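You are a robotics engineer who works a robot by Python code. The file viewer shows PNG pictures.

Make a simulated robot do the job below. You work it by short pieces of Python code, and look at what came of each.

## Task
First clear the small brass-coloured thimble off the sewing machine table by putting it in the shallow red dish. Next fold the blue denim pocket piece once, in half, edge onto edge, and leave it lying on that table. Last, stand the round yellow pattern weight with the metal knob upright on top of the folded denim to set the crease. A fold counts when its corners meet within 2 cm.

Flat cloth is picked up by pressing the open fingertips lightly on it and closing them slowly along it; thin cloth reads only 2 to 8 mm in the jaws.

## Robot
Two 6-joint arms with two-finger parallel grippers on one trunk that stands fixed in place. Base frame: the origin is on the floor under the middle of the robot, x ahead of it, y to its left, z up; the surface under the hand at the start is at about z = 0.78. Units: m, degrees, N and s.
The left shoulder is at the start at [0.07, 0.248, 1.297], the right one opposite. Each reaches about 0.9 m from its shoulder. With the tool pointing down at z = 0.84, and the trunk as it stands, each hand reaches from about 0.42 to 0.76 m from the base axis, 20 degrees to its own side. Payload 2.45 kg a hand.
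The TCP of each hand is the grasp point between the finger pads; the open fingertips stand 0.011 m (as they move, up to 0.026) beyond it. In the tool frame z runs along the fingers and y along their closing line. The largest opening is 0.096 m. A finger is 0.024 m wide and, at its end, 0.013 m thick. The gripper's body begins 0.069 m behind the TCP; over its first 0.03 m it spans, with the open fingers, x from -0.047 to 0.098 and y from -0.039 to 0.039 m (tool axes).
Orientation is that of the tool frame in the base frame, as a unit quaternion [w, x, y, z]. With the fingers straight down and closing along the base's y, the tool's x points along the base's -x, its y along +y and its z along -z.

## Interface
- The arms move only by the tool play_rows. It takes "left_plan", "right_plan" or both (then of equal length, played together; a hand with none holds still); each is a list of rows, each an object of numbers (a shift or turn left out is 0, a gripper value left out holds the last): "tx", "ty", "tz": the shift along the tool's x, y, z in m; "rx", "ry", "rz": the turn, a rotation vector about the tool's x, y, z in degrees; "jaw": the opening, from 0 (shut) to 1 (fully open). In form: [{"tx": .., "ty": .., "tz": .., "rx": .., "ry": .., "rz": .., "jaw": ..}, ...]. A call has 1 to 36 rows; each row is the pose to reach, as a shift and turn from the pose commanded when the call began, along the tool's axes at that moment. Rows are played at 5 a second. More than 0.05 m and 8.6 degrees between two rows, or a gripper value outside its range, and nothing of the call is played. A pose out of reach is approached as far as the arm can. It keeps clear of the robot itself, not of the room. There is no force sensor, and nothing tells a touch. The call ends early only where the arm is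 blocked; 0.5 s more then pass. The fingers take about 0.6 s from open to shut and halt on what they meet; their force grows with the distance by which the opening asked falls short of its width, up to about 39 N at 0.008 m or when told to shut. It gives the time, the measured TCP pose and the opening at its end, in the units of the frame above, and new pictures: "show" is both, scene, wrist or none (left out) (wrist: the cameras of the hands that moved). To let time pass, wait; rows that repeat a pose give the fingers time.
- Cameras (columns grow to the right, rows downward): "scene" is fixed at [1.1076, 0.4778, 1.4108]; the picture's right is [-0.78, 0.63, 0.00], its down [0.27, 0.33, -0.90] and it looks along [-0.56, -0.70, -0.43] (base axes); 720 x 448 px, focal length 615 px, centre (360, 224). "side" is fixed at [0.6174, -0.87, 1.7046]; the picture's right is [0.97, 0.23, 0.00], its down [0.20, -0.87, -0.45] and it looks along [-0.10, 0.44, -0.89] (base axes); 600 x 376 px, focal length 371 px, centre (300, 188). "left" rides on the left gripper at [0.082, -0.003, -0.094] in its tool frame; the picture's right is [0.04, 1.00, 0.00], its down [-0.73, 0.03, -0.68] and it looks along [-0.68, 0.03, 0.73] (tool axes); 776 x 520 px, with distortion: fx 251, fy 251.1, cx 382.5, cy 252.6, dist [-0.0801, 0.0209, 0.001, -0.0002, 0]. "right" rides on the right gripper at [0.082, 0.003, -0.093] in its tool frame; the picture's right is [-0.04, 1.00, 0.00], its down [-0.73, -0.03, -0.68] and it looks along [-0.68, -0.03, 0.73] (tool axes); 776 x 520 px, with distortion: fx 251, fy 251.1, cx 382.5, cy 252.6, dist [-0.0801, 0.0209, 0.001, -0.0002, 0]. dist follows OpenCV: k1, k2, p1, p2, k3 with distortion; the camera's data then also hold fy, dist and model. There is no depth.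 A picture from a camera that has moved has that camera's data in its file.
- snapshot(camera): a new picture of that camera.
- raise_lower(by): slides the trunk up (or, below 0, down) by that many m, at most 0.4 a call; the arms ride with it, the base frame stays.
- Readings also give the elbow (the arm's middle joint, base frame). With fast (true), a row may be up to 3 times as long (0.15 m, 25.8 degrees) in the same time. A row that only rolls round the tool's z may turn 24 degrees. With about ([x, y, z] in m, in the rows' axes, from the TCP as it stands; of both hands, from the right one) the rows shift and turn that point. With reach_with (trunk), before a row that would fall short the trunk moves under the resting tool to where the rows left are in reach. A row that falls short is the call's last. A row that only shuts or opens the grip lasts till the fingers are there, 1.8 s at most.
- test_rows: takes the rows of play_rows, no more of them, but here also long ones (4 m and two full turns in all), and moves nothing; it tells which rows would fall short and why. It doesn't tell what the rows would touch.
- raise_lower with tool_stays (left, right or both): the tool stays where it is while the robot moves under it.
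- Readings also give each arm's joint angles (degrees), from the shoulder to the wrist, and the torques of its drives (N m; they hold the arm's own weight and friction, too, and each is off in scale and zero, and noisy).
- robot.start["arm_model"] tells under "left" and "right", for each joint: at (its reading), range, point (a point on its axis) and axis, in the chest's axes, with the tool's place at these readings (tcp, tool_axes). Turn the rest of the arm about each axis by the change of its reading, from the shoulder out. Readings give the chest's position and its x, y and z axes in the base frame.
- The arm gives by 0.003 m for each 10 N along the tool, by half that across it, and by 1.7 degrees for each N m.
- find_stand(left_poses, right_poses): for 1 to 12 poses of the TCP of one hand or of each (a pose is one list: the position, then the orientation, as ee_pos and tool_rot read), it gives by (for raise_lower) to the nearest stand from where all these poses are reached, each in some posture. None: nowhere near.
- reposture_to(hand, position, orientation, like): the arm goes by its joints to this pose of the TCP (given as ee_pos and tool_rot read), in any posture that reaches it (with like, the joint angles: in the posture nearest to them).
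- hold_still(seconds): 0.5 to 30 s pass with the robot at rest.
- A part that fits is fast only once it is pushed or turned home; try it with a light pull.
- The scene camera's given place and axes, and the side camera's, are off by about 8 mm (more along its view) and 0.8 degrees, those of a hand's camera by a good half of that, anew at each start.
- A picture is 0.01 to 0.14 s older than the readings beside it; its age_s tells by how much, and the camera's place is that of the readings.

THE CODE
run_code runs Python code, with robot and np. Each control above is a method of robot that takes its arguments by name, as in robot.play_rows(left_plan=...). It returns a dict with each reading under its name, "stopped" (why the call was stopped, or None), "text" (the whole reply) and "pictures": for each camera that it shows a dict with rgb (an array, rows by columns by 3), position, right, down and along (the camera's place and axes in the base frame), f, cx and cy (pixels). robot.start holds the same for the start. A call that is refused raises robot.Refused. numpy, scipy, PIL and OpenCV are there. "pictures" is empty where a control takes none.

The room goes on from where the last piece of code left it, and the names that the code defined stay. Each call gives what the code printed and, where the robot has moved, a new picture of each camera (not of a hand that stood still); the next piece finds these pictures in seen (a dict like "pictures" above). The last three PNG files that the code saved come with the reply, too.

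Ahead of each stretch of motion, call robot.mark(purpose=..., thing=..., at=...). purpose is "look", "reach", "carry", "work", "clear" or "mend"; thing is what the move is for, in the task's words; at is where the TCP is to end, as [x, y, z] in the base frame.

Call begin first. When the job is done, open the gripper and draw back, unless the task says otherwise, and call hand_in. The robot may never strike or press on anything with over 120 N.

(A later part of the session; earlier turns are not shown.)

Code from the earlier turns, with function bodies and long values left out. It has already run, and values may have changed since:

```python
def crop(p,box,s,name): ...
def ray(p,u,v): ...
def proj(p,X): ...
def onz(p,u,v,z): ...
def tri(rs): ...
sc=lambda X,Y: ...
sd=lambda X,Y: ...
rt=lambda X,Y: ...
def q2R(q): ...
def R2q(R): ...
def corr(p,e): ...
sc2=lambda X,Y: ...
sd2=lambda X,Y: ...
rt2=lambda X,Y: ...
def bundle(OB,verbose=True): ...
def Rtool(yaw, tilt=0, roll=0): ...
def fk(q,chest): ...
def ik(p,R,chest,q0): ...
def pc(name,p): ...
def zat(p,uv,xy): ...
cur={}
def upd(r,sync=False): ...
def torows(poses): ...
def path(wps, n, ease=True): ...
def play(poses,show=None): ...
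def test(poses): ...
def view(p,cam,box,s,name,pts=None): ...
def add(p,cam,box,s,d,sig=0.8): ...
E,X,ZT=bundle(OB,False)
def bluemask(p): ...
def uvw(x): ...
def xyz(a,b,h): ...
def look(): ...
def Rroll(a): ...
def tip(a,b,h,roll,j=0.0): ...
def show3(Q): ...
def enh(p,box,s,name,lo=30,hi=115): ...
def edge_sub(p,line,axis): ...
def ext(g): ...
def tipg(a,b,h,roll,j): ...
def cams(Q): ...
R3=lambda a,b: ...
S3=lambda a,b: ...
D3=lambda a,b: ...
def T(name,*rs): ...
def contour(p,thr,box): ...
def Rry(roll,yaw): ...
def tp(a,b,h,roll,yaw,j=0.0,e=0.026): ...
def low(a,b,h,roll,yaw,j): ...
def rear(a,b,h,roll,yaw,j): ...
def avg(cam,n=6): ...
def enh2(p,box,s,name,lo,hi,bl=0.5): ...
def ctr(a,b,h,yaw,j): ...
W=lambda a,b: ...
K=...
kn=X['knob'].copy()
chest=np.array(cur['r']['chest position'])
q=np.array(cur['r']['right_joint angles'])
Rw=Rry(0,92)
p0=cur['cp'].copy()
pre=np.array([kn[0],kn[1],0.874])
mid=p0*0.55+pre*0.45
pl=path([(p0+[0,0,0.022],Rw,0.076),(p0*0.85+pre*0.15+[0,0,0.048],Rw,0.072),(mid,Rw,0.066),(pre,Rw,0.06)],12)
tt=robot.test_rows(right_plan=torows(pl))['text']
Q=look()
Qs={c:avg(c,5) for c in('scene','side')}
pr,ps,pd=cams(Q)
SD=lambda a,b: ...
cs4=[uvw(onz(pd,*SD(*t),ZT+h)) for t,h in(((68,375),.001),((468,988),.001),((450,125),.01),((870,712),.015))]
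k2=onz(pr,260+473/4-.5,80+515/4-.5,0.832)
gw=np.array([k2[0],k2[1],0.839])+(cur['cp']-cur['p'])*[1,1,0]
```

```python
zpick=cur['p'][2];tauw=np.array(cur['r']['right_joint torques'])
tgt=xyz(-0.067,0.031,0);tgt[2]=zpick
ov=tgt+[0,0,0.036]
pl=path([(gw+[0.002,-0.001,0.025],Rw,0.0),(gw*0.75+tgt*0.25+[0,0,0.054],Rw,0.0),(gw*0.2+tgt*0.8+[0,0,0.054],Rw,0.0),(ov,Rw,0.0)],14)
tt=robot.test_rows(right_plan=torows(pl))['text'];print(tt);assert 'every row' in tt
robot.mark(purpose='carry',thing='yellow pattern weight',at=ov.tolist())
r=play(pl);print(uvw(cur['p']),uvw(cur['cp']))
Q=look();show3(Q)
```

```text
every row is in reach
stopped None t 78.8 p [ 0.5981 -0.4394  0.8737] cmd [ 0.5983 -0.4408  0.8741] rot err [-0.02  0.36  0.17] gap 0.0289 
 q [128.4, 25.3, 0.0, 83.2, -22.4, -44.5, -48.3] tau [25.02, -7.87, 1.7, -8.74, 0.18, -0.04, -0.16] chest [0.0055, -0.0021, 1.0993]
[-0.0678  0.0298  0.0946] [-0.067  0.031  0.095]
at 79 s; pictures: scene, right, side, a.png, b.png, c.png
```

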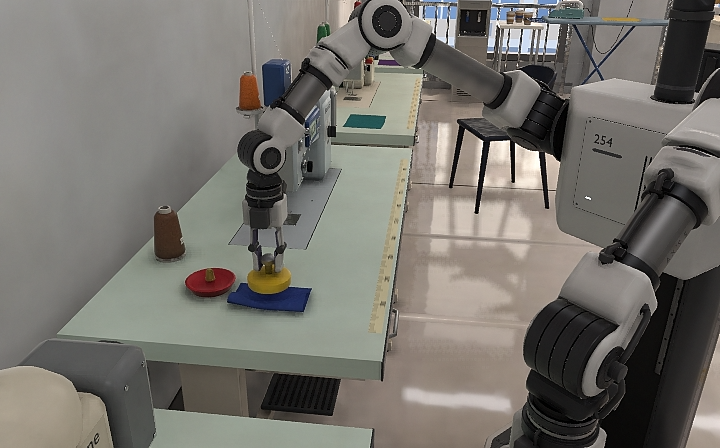

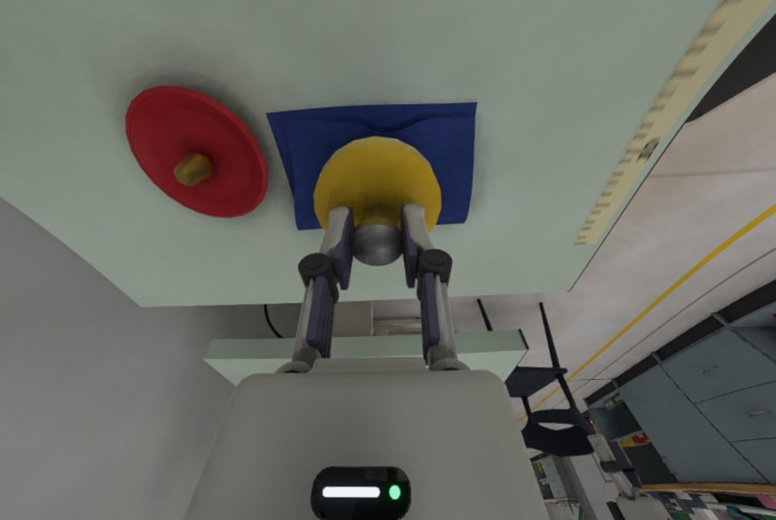

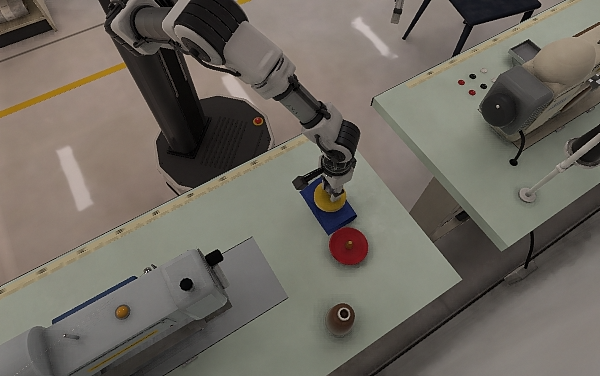

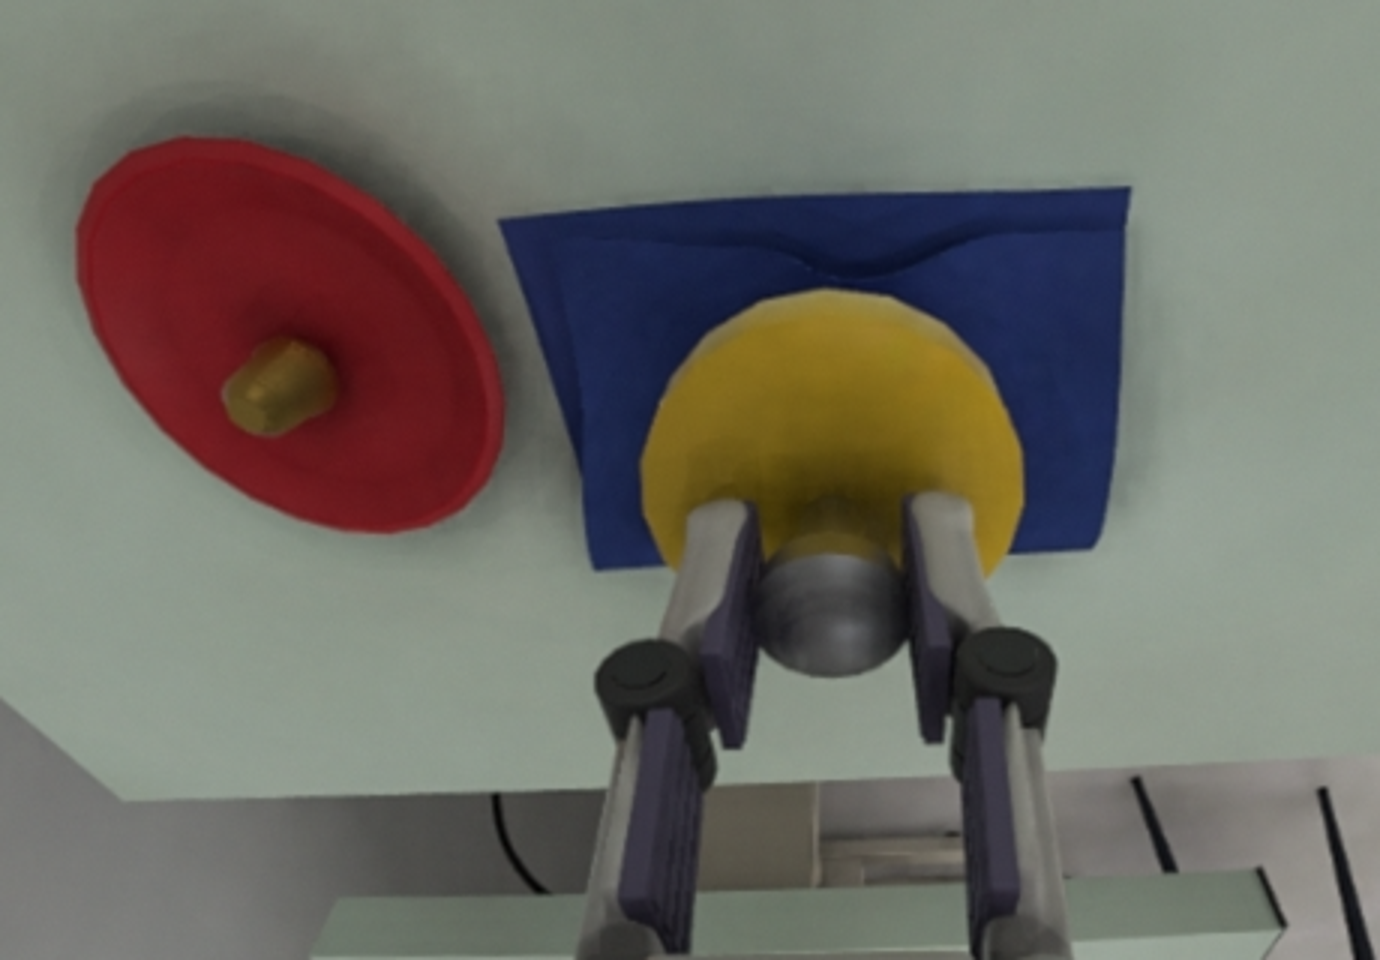

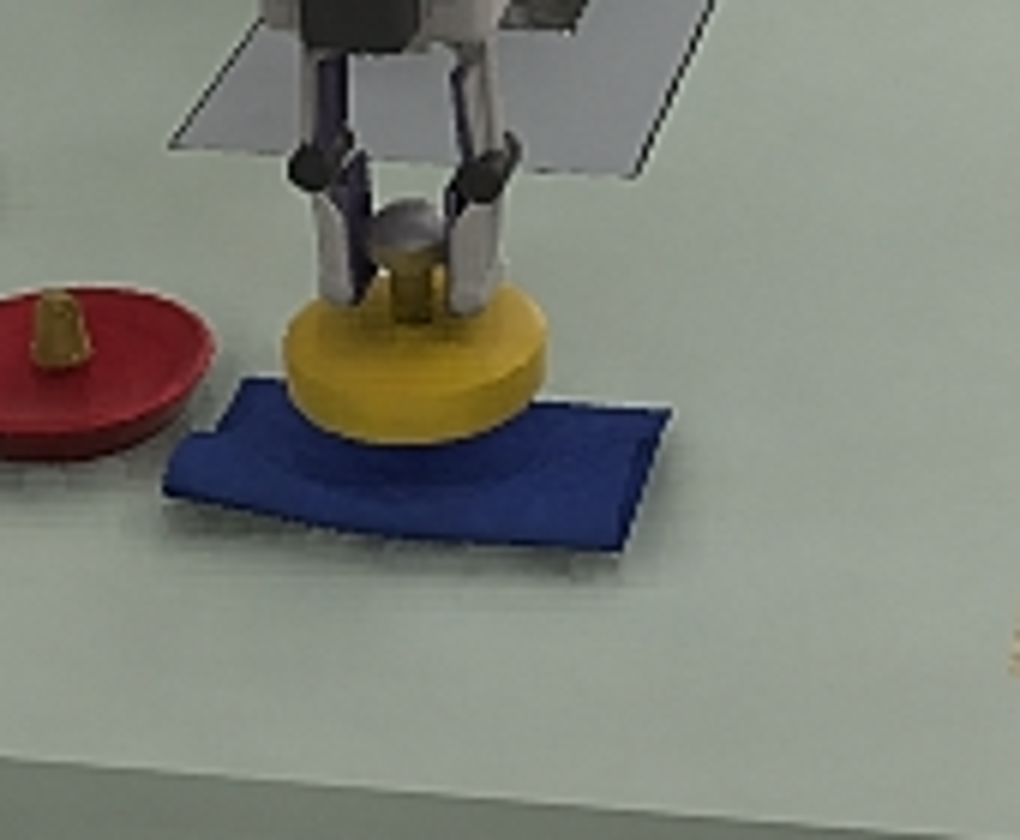

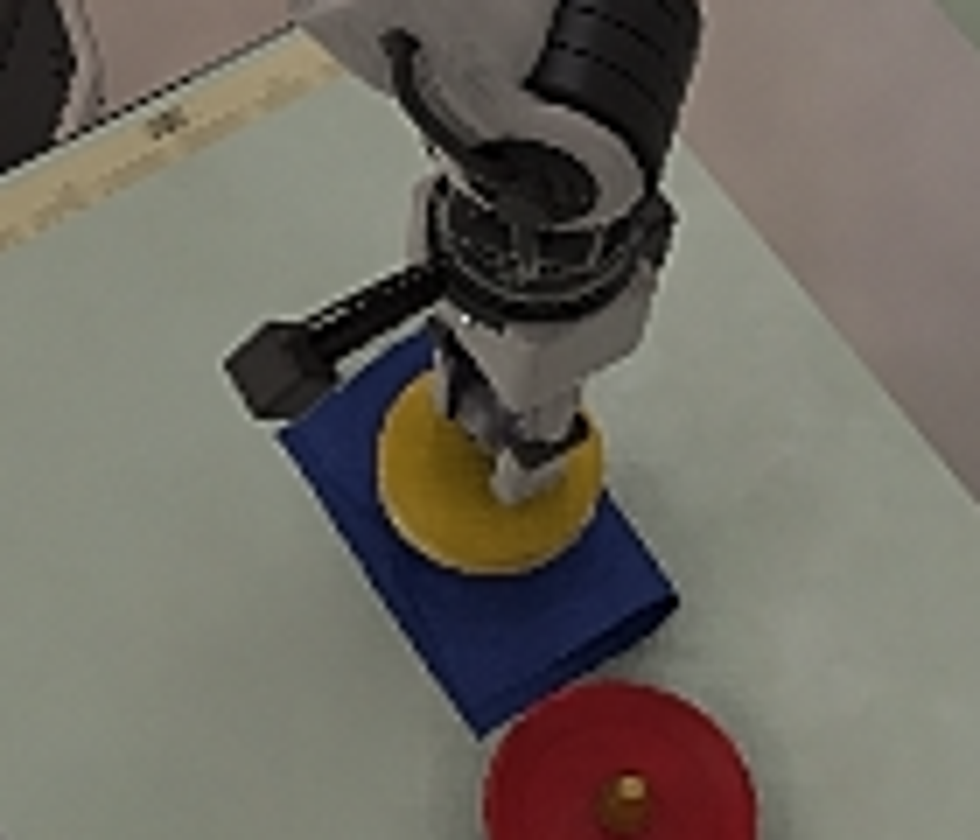

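```python
dn=xyz(-0.065,0.032,0);dn[2]=zpick+0.002
robot.mark(purpose='carry',thing='yellow pattern weight',at=dn.tolist())
r=play(path([(dn+[0,0,0.016],Rw,0.0),(dn,Rw,0.0)],9));print(uvw(cur['p']),uvw(cur['cp']),cur['p'][2]-zpick)
Q=look();show3(Q)
```

```text
stopped None t 80.9 p [ 0.5972 -0.4419  0.8398] cmd [ 0.5975 -0.4429  0.8401] rot err [-0.09  0.21  0.17] gap 0.0289 
 q [124.5, 25.5, 0.0, 82.6, -21.9, -41.1, -49.0] tau [23.22, -7.16, 1.65, -8.09, 0.26, 0.01, -0.15] chest [0.0051, -0.0019, 1.0994]
[-0.0655  0.0311  0.0607] [-0.065  0.032  0.061] 0.0017000000000000348
at 81 s; pictures: scene, right, side, a.png, b.png, c.png
```

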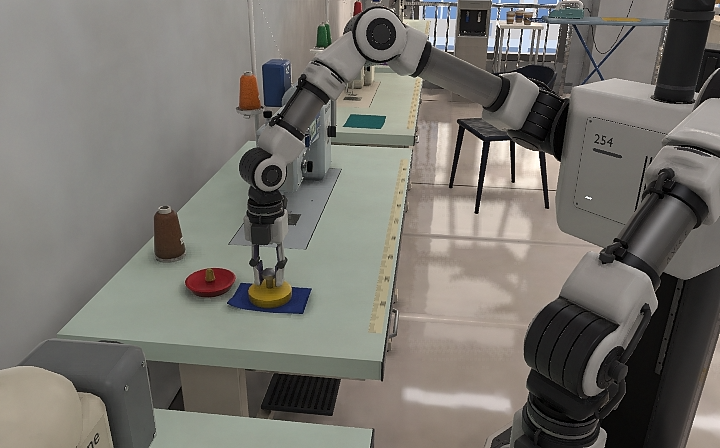

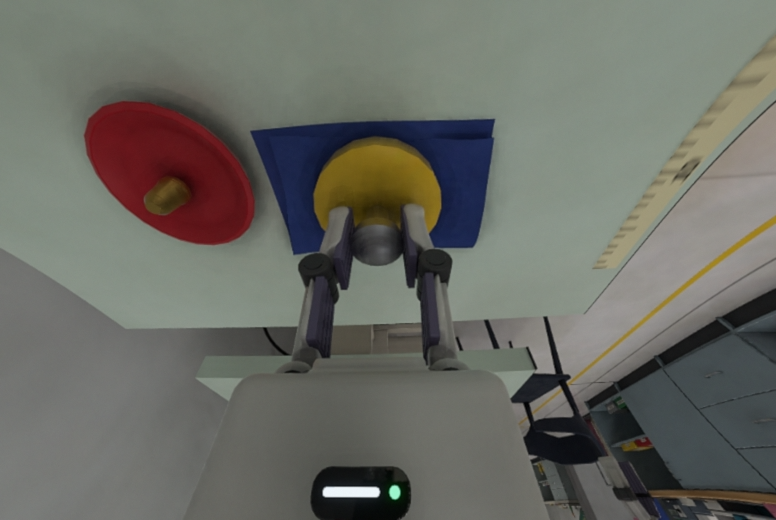

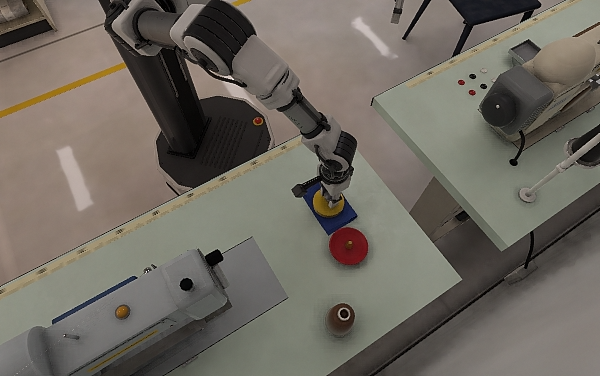

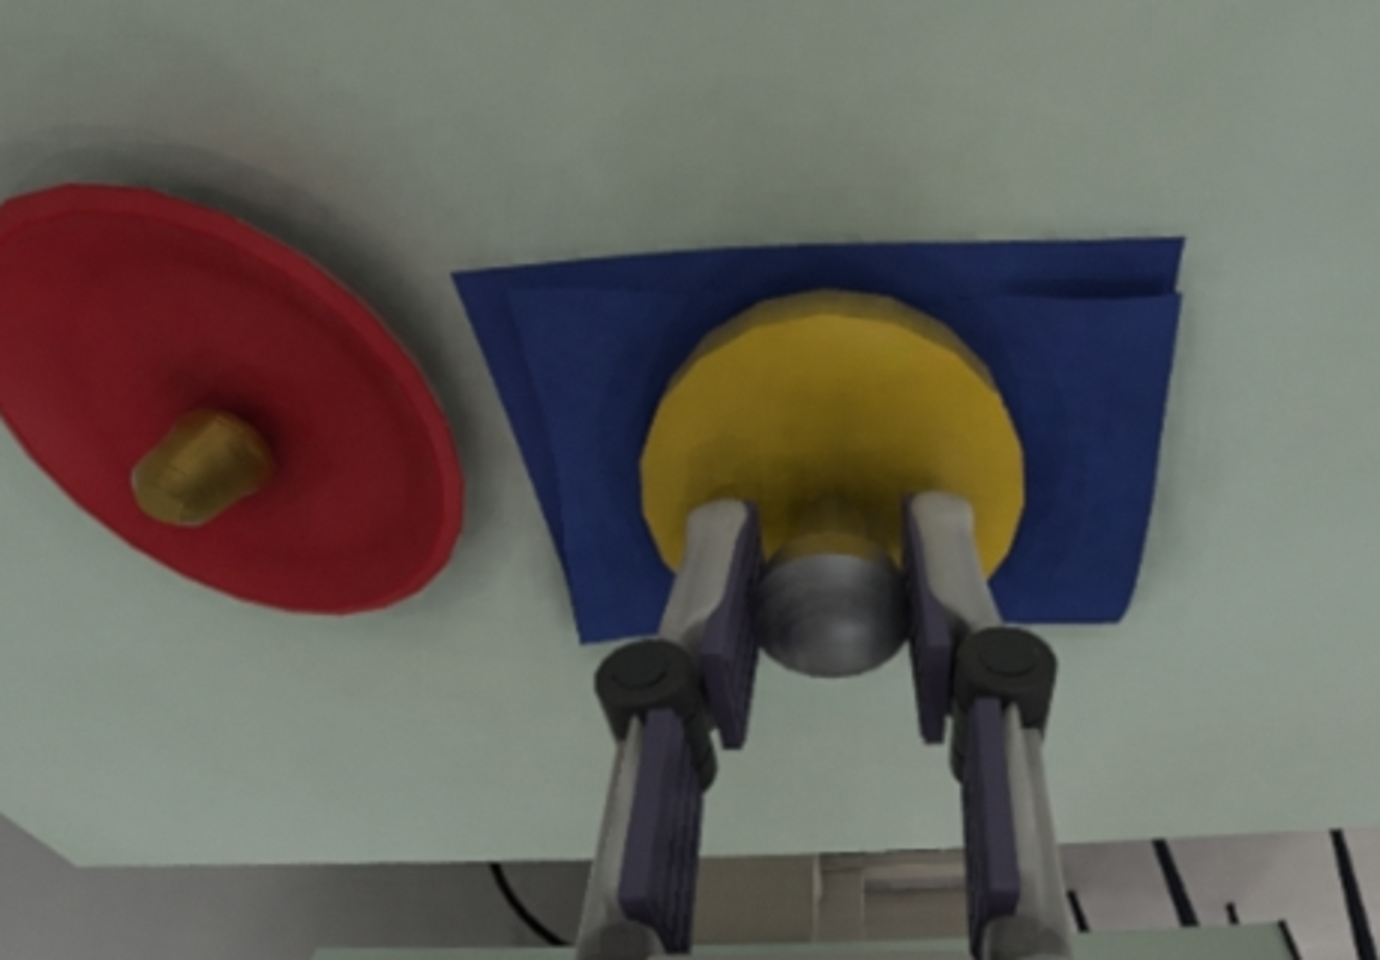

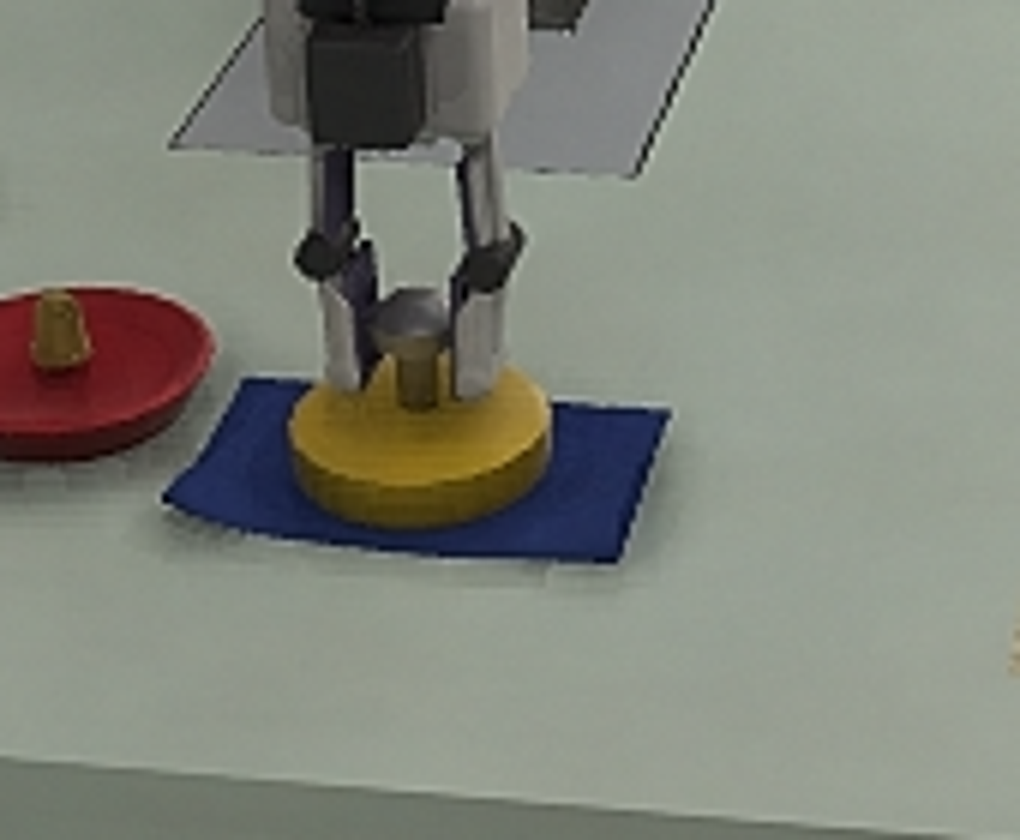

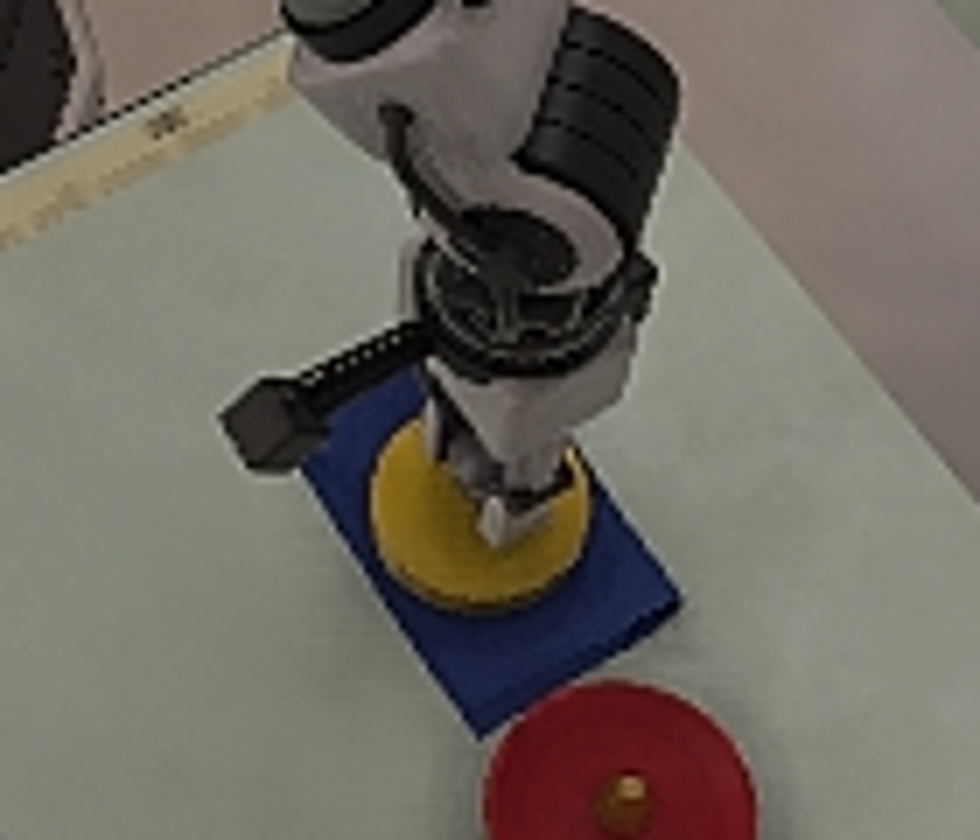

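```python
end=dn+[-0.05,0.0,0.12]
pl=[(dn,Rw,0.045)]
cur['j']=0.045
pl+=path([(dn+[0,0,0.04],Rw,0.07),(end,Rw,0.096)],8)
tt=robot.test_rows(right_plan=torows(pl))['text'];print(tt);assert 'every row' in tt
robot.mark(purpose='clear',thing='yellow pattern weight',at=end.tolist())
r=play(pl)
Q={c:avg(c,6) for c in('right','scene','side')}
for c in Q:Q[c]['rgb']=Q[c]['rgb'].round().astype(np.uint8)
view(Q['scene'],'scene',(140,195,340,330),6,'b.png',{'dish':X['dish'],'cone':X['cone']})
view(Q['side'],'side',(280,150,400,280),7,'c.png')
pr,ps,pd=cams(Q);c0=proj(pr,xyz(-.065,.03,0));print(c0)
bx=(int(c0[0])-110,max(0,int(c0[1])-80),int(c0[0])+110,int(c0[1])+70);print(bx)
enh2(Q['right'],bx,6,'a.png',30,105)
```

```text
every row is in reach
stopped None t 83.5 p [ 0.5473 -0.442   0.9603] cmd [ 0.5475 -0.4429  0.9601] rot err [-0.19  0.17  0.32] gap 0.096 
 q [144.5, 30.1, 0.0, 94.4, -32.0, -50.6, -41.3] tau [16.75, -9.32, 1.72, -7.11, 0.24, -0.06, -0.21] chest [0.0053, -0.0001, 1.0992]
[350.6297 171.226 ]
(240, 91, 460, 241)
at 84 s; pictures: scene, right, side, b.png, c.png, a.png
```

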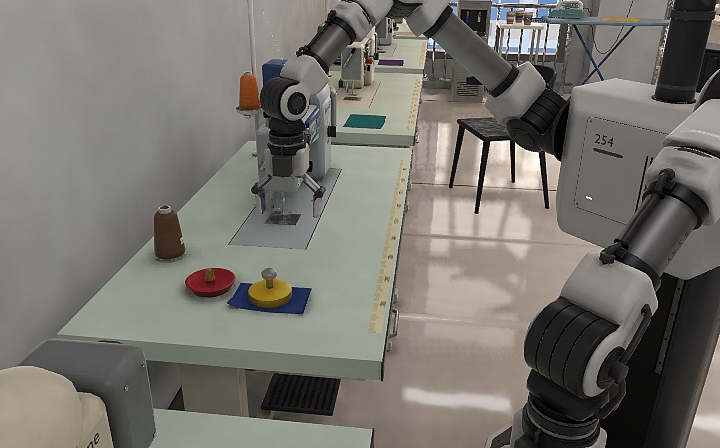

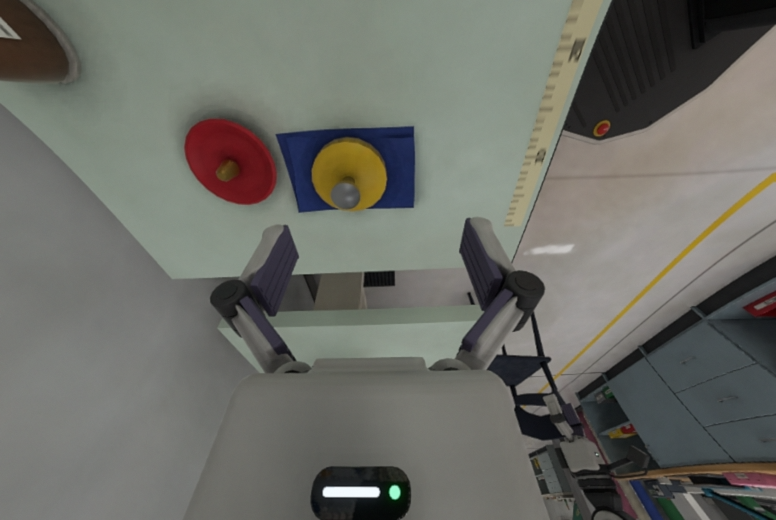

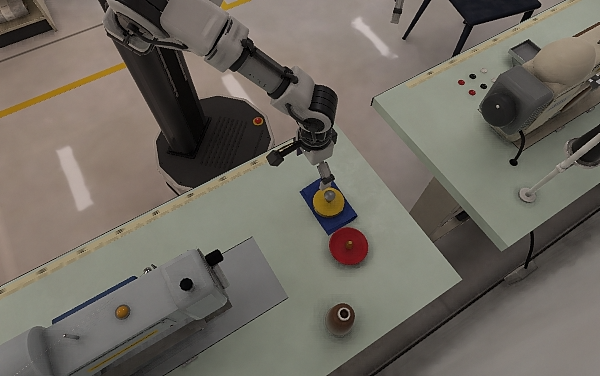

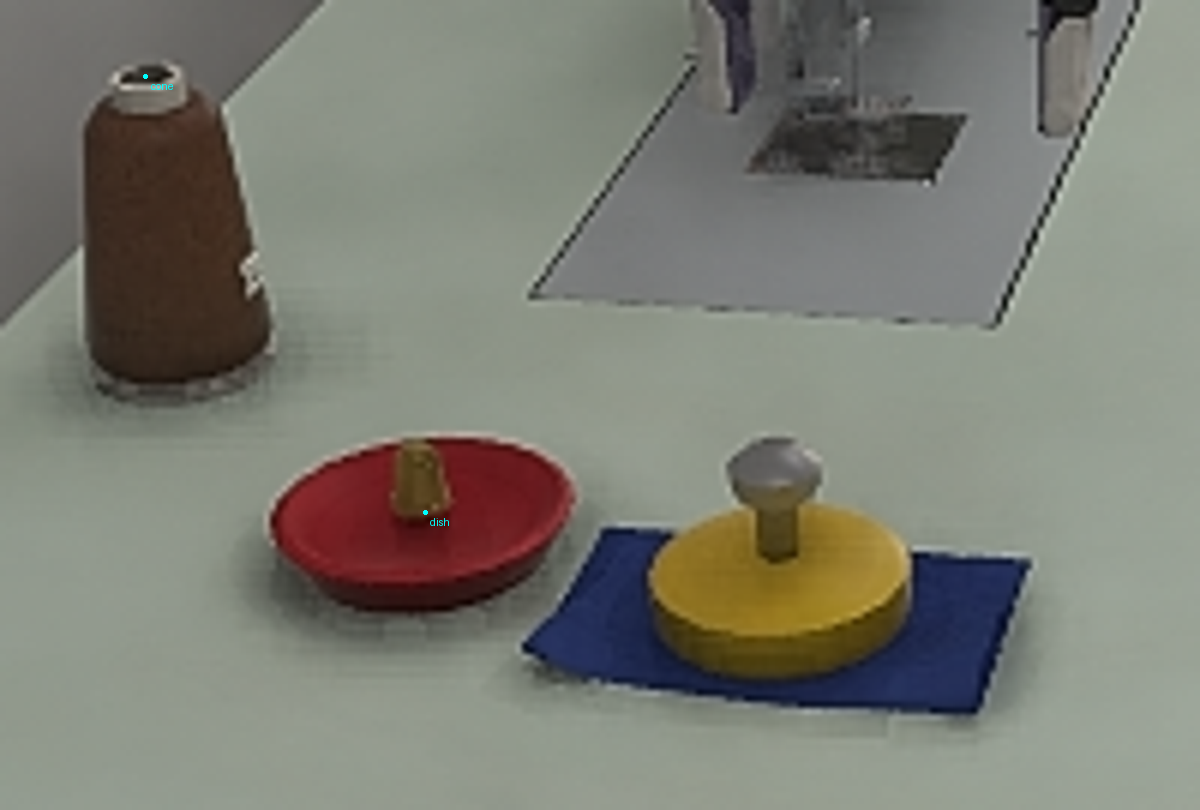

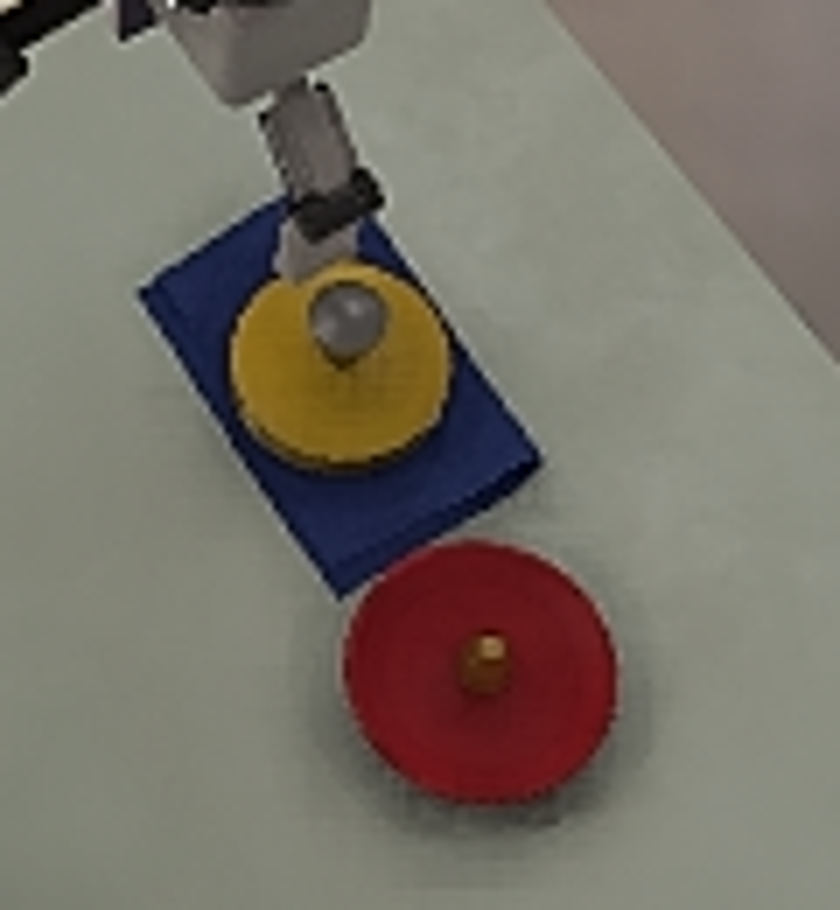

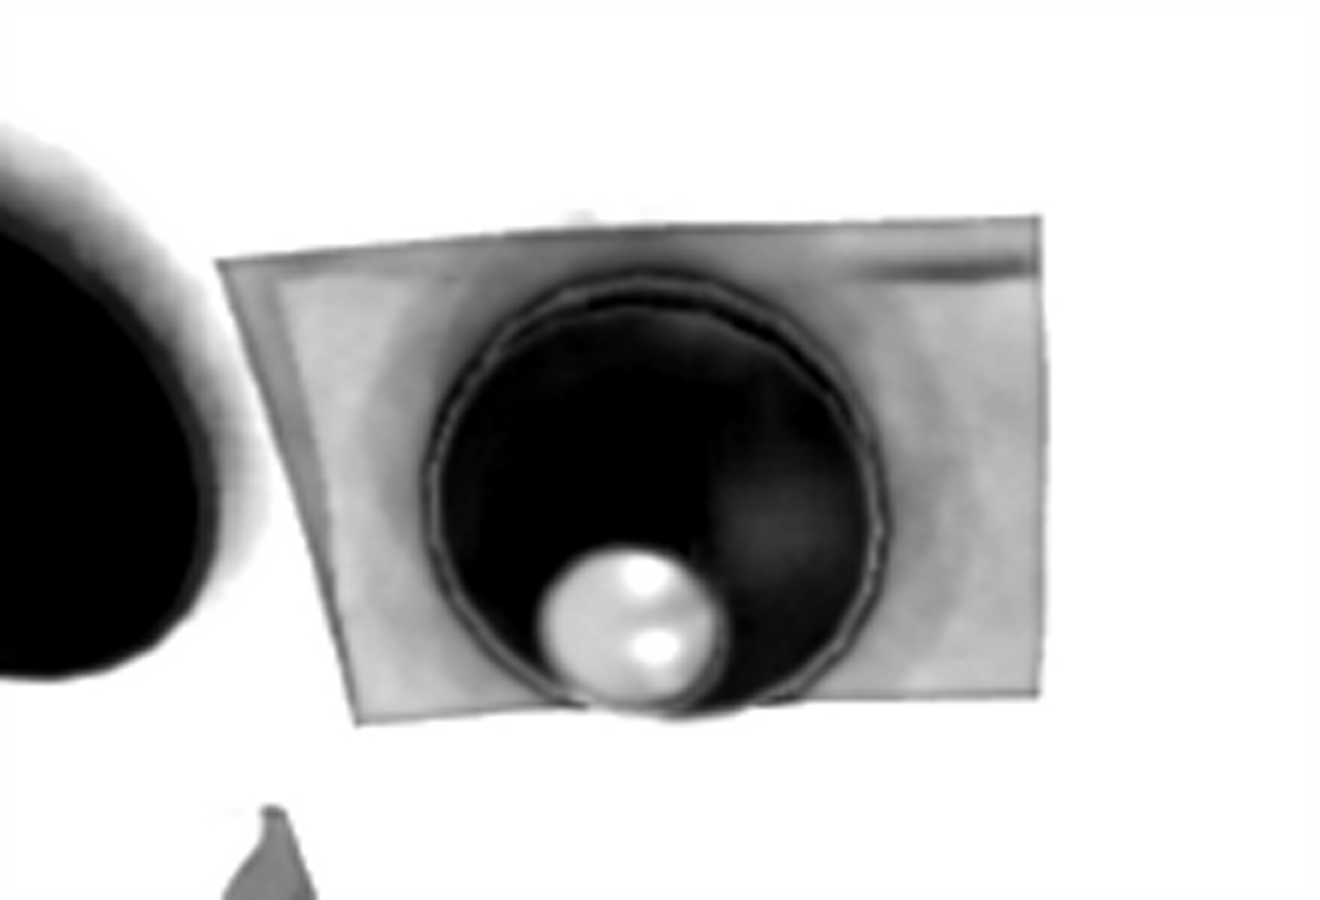

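```python
W=lambda a,b:(240+a/6-.5,91+b/6-.5)
K={k:uvw(onz(pr,*W(*t),ZT+h)) for k,t,h in(('A',(1042,214),.001),('D',(1041,278),.006),('B',(216,260),.001),('C',(275,280),.003),('FA',(1042,697),.005),('FB',(356,727),.01))}
print(K);print('gaps',np.linalg.norm(K['A']-K['D']),np.linalg.norm(K['B']-K['C']),'half lengths',np.linalg.norm(K['A']-K['FA']),np.linalg.norm(K['B']-K['FB']))
T('knob',ray(pr,*W(634,628)),ray(ps,140+775/6,195+472/6),ray(pd,280+347/7,150+319/7))
```

```text
{'A': array([-0.0147, -0.0398,  0.001 ]), 'D': array([-0.0241, -0.0398,  0.006 ]), 'B': array([-0.0201,  0.1071,  0.001 ]), 'C': array([-0.0233,  0.0965,  0.003 ]), 'FA': array([-0.1111, -0.0463,  0.005 ]), 'FB': array([-0.1139,  0.0999,  0.01  ])}
gaps 0.01064893109829663 0.011251176989021875 half lengths 0.09674638727334313 0.094492891755273
knob [-0.066   0.0309  0.0545] [0.0004, 0.0005, 0.0]
at 84 s; pictures: none, as the robot has not moved
```

Request:
hand_in()

```text
Handed in.
```

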